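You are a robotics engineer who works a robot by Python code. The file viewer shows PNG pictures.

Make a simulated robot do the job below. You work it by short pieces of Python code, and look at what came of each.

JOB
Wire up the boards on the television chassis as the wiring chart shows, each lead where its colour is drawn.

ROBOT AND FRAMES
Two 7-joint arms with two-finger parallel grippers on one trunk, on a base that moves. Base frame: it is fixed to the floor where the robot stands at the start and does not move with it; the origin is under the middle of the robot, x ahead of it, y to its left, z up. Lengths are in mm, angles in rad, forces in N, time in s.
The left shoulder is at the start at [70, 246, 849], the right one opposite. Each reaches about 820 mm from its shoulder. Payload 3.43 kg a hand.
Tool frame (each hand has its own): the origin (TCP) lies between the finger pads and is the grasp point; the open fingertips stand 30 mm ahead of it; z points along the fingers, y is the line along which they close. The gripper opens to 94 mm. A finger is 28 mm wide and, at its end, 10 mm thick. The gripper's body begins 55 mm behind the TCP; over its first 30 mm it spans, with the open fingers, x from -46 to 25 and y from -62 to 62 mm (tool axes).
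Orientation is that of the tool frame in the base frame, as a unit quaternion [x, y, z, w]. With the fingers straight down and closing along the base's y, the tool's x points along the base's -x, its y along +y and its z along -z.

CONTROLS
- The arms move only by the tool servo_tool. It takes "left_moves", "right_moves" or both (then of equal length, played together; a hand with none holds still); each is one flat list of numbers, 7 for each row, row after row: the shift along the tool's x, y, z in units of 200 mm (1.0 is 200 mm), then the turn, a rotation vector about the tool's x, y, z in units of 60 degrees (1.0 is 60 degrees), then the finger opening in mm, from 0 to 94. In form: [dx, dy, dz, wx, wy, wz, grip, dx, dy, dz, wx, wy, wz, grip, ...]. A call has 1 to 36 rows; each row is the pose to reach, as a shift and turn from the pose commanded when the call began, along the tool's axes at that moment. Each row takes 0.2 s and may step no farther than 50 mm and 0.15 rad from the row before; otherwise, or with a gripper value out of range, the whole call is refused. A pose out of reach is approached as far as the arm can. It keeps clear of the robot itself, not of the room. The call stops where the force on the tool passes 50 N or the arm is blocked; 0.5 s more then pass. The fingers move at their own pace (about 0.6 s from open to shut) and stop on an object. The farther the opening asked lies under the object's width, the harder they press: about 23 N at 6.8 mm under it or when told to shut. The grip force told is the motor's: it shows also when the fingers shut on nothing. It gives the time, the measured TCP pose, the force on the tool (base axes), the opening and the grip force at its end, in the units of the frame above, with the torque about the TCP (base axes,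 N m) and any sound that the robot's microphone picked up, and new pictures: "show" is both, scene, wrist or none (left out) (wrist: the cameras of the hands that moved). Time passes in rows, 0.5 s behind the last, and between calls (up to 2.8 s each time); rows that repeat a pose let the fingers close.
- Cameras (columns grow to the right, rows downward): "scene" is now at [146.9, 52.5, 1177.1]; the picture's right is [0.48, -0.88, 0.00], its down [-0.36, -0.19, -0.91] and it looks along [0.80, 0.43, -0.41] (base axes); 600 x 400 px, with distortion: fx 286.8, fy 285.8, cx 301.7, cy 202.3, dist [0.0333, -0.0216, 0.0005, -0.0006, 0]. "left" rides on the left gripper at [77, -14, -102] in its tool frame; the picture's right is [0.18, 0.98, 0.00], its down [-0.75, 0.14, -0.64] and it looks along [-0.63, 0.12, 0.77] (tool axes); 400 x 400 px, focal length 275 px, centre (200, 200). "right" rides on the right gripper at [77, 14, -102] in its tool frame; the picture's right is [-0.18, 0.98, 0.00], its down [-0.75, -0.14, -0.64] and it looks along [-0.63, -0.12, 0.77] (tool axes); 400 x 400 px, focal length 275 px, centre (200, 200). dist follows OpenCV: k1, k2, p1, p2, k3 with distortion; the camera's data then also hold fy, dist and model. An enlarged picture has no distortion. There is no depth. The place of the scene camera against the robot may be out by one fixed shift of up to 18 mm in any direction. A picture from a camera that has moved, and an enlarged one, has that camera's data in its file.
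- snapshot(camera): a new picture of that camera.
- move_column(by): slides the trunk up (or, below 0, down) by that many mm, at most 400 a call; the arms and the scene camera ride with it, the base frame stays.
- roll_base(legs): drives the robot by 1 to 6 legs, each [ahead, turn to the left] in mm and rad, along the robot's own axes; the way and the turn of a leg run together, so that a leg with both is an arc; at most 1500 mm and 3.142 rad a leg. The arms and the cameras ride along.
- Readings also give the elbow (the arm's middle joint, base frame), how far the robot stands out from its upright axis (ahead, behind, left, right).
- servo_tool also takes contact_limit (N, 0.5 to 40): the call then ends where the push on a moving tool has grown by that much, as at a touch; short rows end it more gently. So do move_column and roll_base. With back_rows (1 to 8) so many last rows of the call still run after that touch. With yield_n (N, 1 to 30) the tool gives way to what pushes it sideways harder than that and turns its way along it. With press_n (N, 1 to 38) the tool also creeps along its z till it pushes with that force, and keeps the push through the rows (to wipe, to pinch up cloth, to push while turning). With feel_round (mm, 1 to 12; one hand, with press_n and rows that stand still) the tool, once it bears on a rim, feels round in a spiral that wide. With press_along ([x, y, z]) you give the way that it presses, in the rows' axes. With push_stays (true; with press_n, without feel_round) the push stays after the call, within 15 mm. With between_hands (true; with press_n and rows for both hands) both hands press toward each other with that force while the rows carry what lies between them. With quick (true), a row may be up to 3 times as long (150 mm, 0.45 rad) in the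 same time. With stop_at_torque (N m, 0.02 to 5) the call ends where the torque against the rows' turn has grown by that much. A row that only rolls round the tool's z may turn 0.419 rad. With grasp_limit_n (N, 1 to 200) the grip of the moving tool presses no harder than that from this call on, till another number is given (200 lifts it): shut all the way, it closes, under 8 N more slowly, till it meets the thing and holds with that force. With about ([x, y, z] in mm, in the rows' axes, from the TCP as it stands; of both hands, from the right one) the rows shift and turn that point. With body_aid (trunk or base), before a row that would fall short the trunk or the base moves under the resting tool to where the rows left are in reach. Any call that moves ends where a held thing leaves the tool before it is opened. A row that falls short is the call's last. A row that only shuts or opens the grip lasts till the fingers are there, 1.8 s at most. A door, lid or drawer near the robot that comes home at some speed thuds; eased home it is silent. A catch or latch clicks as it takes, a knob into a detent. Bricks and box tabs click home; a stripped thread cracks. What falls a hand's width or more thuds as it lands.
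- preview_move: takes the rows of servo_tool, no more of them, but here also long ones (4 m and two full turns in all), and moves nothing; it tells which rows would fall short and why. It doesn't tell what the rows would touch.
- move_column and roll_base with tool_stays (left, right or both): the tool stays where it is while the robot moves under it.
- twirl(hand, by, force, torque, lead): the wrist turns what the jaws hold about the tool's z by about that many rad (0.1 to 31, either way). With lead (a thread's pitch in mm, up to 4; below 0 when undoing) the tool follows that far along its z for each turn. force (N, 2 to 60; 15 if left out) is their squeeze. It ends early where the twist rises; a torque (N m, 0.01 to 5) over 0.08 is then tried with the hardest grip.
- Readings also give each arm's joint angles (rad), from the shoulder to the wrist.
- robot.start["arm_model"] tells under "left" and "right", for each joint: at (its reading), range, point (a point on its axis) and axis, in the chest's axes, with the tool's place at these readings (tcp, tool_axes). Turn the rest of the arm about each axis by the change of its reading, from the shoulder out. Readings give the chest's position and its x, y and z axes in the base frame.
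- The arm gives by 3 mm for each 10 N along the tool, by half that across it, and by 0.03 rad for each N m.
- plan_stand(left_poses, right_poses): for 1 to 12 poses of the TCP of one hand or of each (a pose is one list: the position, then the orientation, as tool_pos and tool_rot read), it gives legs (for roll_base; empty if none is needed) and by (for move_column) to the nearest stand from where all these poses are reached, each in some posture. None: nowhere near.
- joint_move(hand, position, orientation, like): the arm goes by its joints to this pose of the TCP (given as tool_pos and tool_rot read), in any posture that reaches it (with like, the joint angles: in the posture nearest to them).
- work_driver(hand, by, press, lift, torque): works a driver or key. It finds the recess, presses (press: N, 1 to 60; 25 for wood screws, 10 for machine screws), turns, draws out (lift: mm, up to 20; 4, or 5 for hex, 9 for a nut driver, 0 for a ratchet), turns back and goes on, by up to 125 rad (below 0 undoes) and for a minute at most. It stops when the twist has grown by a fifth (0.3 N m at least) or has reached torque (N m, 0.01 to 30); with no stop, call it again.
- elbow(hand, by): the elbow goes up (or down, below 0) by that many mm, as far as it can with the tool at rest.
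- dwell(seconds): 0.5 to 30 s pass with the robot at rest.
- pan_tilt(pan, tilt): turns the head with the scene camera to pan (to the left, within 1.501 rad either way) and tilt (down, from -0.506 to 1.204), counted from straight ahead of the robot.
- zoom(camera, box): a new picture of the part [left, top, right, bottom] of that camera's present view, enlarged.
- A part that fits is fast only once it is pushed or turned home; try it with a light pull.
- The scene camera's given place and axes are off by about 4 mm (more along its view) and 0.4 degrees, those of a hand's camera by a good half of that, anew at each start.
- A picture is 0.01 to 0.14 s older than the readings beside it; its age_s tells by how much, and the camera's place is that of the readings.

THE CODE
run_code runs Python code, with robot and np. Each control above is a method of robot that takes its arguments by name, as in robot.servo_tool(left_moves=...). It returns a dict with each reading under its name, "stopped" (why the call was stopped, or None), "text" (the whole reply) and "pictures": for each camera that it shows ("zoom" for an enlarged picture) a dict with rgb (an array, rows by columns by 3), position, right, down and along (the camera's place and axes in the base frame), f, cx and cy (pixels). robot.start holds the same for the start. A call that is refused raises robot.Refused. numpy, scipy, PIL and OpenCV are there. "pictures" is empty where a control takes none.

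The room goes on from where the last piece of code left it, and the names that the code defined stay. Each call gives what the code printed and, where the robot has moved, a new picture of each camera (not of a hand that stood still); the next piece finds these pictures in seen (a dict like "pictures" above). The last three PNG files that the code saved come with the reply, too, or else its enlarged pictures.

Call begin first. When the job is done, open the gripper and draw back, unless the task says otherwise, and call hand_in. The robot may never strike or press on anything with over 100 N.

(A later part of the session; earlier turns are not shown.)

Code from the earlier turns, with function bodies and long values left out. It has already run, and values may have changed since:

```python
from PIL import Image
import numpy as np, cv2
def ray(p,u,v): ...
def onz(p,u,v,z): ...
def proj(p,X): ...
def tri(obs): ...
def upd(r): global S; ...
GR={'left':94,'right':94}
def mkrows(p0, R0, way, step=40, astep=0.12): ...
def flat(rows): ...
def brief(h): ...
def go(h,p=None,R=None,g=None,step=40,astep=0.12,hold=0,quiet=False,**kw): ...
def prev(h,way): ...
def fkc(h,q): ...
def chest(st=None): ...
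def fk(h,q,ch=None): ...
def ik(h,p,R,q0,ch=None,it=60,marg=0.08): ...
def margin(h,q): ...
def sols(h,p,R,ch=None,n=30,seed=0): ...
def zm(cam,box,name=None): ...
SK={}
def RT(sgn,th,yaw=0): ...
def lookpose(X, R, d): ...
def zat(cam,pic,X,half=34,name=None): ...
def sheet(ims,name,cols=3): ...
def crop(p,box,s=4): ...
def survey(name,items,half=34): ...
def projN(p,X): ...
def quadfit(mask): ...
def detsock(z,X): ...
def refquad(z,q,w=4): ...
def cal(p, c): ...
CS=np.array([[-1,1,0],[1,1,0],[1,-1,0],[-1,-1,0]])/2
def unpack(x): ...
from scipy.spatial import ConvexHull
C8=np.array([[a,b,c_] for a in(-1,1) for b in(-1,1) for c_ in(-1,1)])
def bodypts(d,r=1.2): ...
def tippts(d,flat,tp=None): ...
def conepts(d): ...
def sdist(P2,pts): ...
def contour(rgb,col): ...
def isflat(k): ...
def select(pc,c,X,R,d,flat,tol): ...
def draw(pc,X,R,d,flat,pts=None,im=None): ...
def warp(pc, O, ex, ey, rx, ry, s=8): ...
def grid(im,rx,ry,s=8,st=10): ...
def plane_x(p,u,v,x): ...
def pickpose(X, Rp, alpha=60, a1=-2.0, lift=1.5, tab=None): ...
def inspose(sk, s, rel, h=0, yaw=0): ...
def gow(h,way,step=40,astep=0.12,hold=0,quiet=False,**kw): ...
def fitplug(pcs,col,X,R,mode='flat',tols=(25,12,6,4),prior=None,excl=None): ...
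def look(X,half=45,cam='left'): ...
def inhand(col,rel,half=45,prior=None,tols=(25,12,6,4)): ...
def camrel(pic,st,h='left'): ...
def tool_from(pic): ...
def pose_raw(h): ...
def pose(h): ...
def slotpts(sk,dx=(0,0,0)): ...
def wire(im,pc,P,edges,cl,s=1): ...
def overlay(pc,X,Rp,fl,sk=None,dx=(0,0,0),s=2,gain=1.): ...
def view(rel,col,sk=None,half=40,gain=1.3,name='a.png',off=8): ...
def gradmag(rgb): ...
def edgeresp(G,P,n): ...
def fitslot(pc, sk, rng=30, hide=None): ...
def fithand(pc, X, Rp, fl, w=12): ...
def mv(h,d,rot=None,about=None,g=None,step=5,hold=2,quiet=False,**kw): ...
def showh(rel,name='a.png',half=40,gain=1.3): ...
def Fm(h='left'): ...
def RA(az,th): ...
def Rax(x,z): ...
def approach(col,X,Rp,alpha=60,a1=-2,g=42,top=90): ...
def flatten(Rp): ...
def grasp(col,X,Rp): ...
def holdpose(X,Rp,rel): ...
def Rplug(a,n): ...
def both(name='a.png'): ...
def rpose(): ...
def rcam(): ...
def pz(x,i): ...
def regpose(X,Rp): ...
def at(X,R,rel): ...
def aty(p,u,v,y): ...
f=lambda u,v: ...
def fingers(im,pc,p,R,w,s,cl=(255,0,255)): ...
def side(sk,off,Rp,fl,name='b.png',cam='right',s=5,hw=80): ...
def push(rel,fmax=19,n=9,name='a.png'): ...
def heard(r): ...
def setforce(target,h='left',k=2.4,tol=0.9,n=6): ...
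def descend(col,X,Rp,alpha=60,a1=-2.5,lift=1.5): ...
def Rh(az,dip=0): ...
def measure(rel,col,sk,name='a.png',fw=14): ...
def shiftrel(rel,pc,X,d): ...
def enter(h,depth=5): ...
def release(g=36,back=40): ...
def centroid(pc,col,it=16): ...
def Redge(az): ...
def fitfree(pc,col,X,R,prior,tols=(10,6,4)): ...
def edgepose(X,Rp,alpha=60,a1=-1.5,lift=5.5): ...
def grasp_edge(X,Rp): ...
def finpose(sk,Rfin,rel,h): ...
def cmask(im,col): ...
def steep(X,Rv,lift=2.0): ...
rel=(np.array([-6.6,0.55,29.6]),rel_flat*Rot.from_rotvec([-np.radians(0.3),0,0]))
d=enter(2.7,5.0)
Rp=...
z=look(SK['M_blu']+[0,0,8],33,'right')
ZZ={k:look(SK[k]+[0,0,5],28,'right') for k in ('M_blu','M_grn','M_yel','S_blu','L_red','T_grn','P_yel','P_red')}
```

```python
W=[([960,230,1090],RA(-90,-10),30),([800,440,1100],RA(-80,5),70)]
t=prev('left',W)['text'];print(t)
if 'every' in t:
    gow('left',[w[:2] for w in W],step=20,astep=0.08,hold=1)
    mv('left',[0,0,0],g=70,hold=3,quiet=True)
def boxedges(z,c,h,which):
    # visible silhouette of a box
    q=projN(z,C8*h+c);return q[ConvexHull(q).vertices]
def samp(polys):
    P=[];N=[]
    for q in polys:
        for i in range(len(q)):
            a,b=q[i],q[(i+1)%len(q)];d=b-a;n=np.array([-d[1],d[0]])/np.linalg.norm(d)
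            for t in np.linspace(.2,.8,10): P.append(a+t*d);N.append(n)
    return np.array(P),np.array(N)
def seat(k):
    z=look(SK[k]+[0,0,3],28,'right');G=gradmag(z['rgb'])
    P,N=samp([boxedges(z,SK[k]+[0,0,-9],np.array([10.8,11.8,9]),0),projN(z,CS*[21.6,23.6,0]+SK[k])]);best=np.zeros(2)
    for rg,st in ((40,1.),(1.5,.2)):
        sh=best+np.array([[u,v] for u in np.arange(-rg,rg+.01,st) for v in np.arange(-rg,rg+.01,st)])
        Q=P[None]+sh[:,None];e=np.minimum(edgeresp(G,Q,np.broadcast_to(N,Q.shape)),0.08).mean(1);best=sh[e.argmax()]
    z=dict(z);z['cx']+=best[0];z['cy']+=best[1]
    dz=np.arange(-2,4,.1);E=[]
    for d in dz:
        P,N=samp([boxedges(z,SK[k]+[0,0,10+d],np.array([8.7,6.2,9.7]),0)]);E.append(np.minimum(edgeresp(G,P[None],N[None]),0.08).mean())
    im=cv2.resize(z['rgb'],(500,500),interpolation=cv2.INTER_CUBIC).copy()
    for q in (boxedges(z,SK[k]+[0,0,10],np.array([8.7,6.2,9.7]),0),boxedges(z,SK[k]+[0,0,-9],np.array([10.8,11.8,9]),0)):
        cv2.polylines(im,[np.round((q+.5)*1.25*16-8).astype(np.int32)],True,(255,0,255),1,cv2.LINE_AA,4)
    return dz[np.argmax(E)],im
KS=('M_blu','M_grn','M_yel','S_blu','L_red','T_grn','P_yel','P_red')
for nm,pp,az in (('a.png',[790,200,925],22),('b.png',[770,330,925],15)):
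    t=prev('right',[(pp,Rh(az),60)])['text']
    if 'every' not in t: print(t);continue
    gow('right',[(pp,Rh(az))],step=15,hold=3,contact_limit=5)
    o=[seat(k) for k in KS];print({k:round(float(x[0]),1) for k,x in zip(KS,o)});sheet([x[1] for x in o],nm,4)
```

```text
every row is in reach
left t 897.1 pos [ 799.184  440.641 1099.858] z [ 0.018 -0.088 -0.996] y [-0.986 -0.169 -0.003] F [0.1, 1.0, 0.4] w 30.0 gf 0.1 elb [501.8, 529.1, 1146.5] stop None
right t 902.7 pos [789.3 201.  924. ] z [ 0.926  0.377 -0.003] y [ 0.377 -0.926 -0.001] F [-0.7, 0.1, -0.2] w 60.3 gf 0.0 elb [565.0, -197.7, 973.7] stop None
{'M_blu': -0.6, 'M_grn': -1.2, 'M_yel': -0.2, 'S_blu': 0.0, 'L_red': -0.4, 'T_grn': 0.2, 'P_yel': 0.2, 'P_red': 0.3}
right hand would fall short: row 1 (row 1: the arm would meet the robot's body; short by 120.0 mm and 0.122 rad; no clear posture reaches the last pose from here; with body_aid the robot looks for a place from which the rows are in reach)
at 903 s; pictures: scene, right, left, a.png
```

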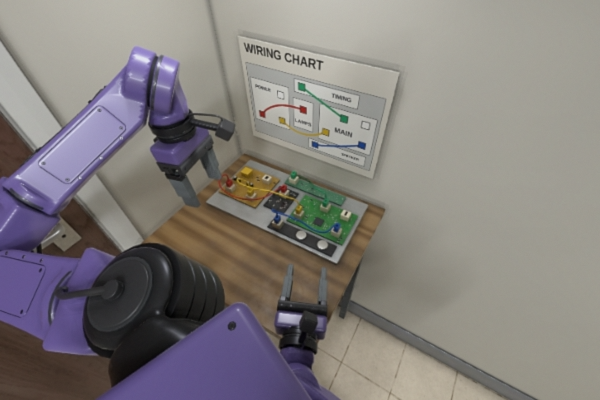

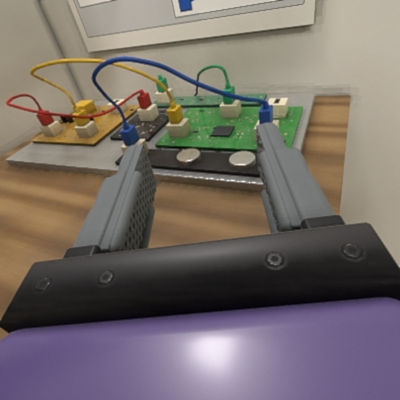

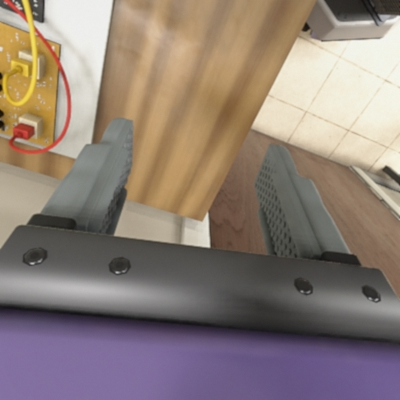

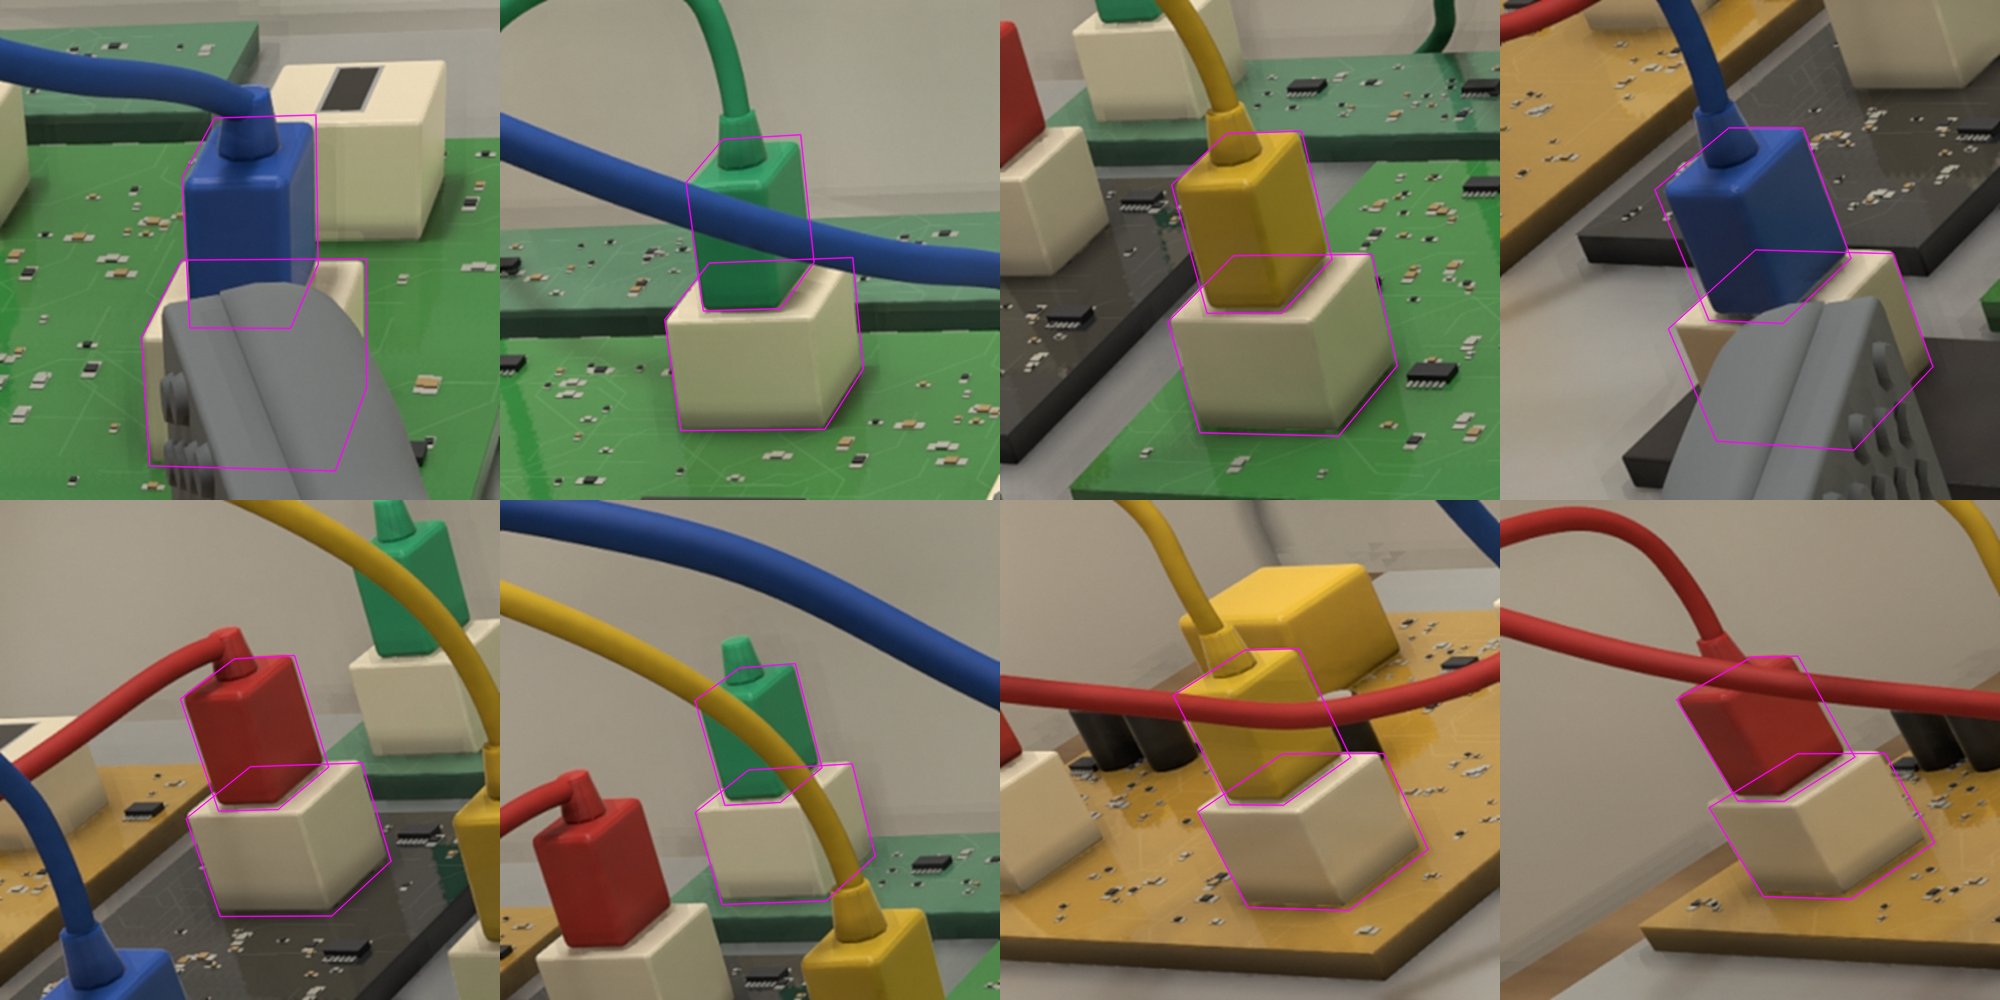

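```python
W=[([760,40,990],Rh(35),70)]
t=prev('right',W)['text'];print(t)
if 'every' in t:
    GR['right']=70
    gow('right',[w[:2] for w in W],step=20,hold=2,contact_limit=8)
W=[([770,470,1110],RA(-80,5),70)]
t=prev('left',W)['text'];print(t)
if 'every' in t: gow('left',[w[:2] for w in W],step=15,hold=2)
robot.dwell(seconds=3)
z1=zm('scene',[228,22,408,182]);z2=zm('scene',[198,145,388,275])
Image.fromarray(z1['rgb']).resize((z1['rgb'].shape[1]*2,z1['rgb'].shape[0]*2),Image.BICUBIC).save('a.png')
Image.fromarray(z2['rgb']).resize((z2['rgb'].shape[1]*2,z2['rgb'].shape[0]*2),Image.BICUBIC).save('b.png')
```

```text
every row is in reach
right t 910.5 pos [760.   39.8 989.9] z [ 0.822  0.57  -0.001] y [ 0.57  -0.822 -0.   ] F [0.3, -0.1, -1.0] w 70.6 gf 0.0 elb [540.9, -393.5, 1042.5] stop None
every row is in reach
left t 911.5 pos [ 768.932  471.144 1110.271] z [ 0.014 -0.093 -0.996] y [-0.984 -0.176  0.003] F [0.7, -0.4, -1.1] w 70.2 gf 0.0 elb [462.3, 516.4, 1160.6] stop None
at 915 s; pictures: scene, right, left, a.png, b.png
```

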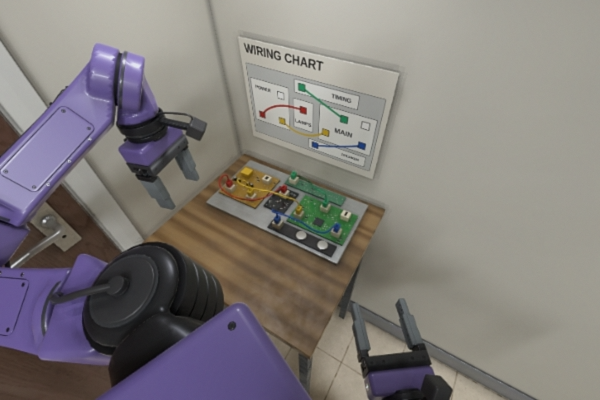

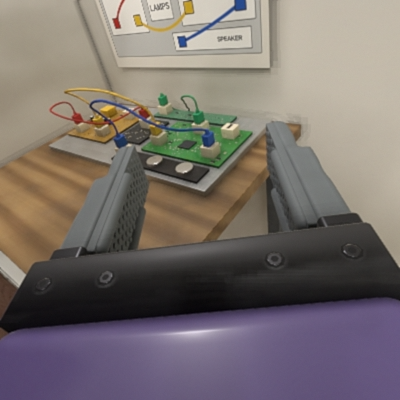

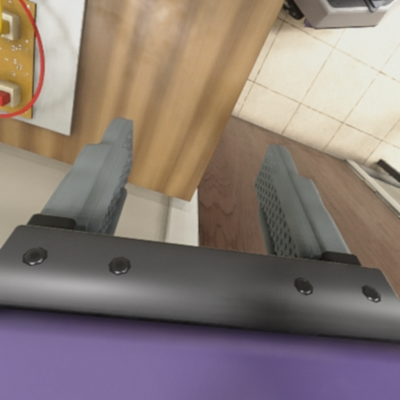

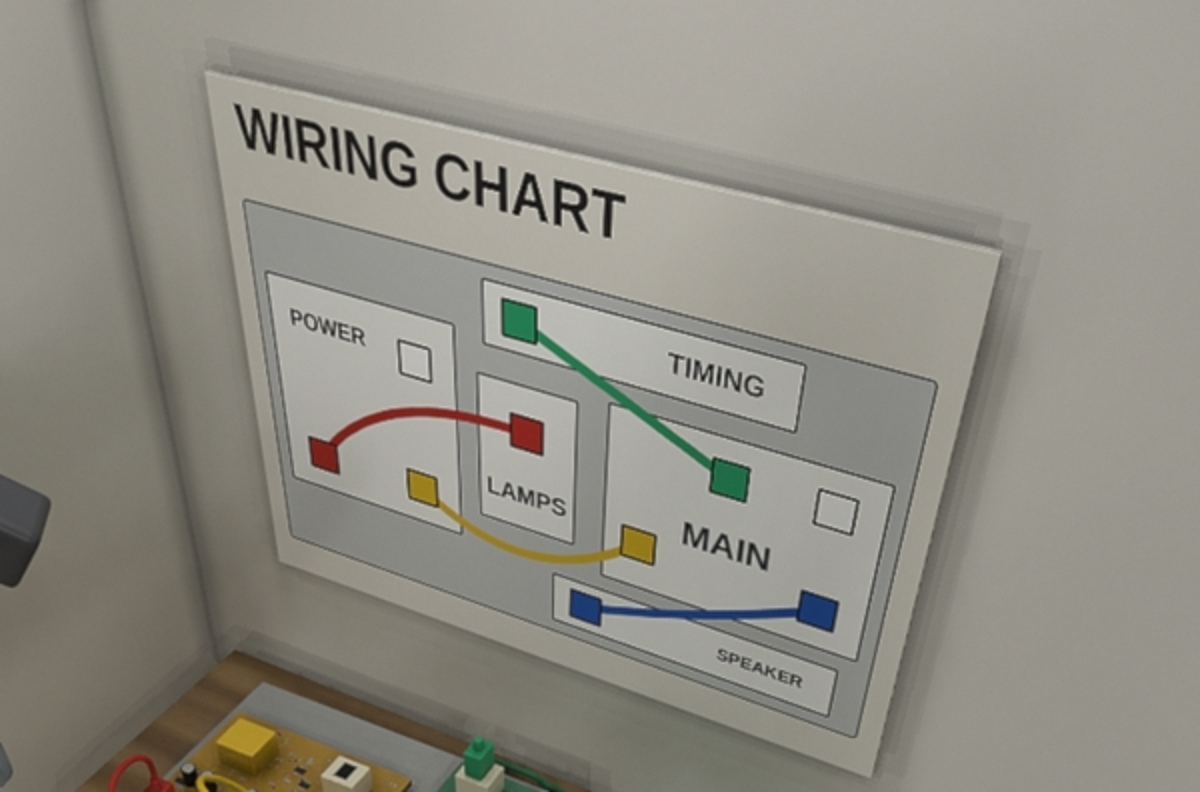

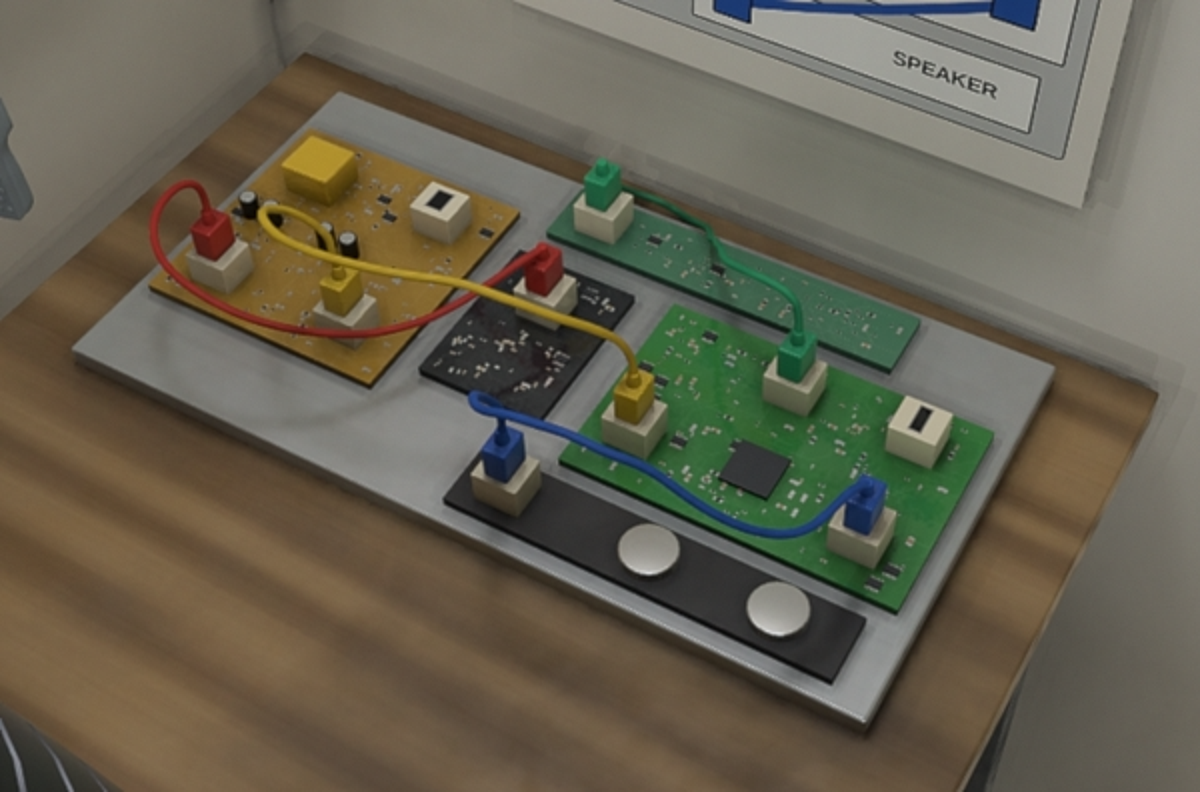

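Request:
hand_in()

```text
Handed in.
```

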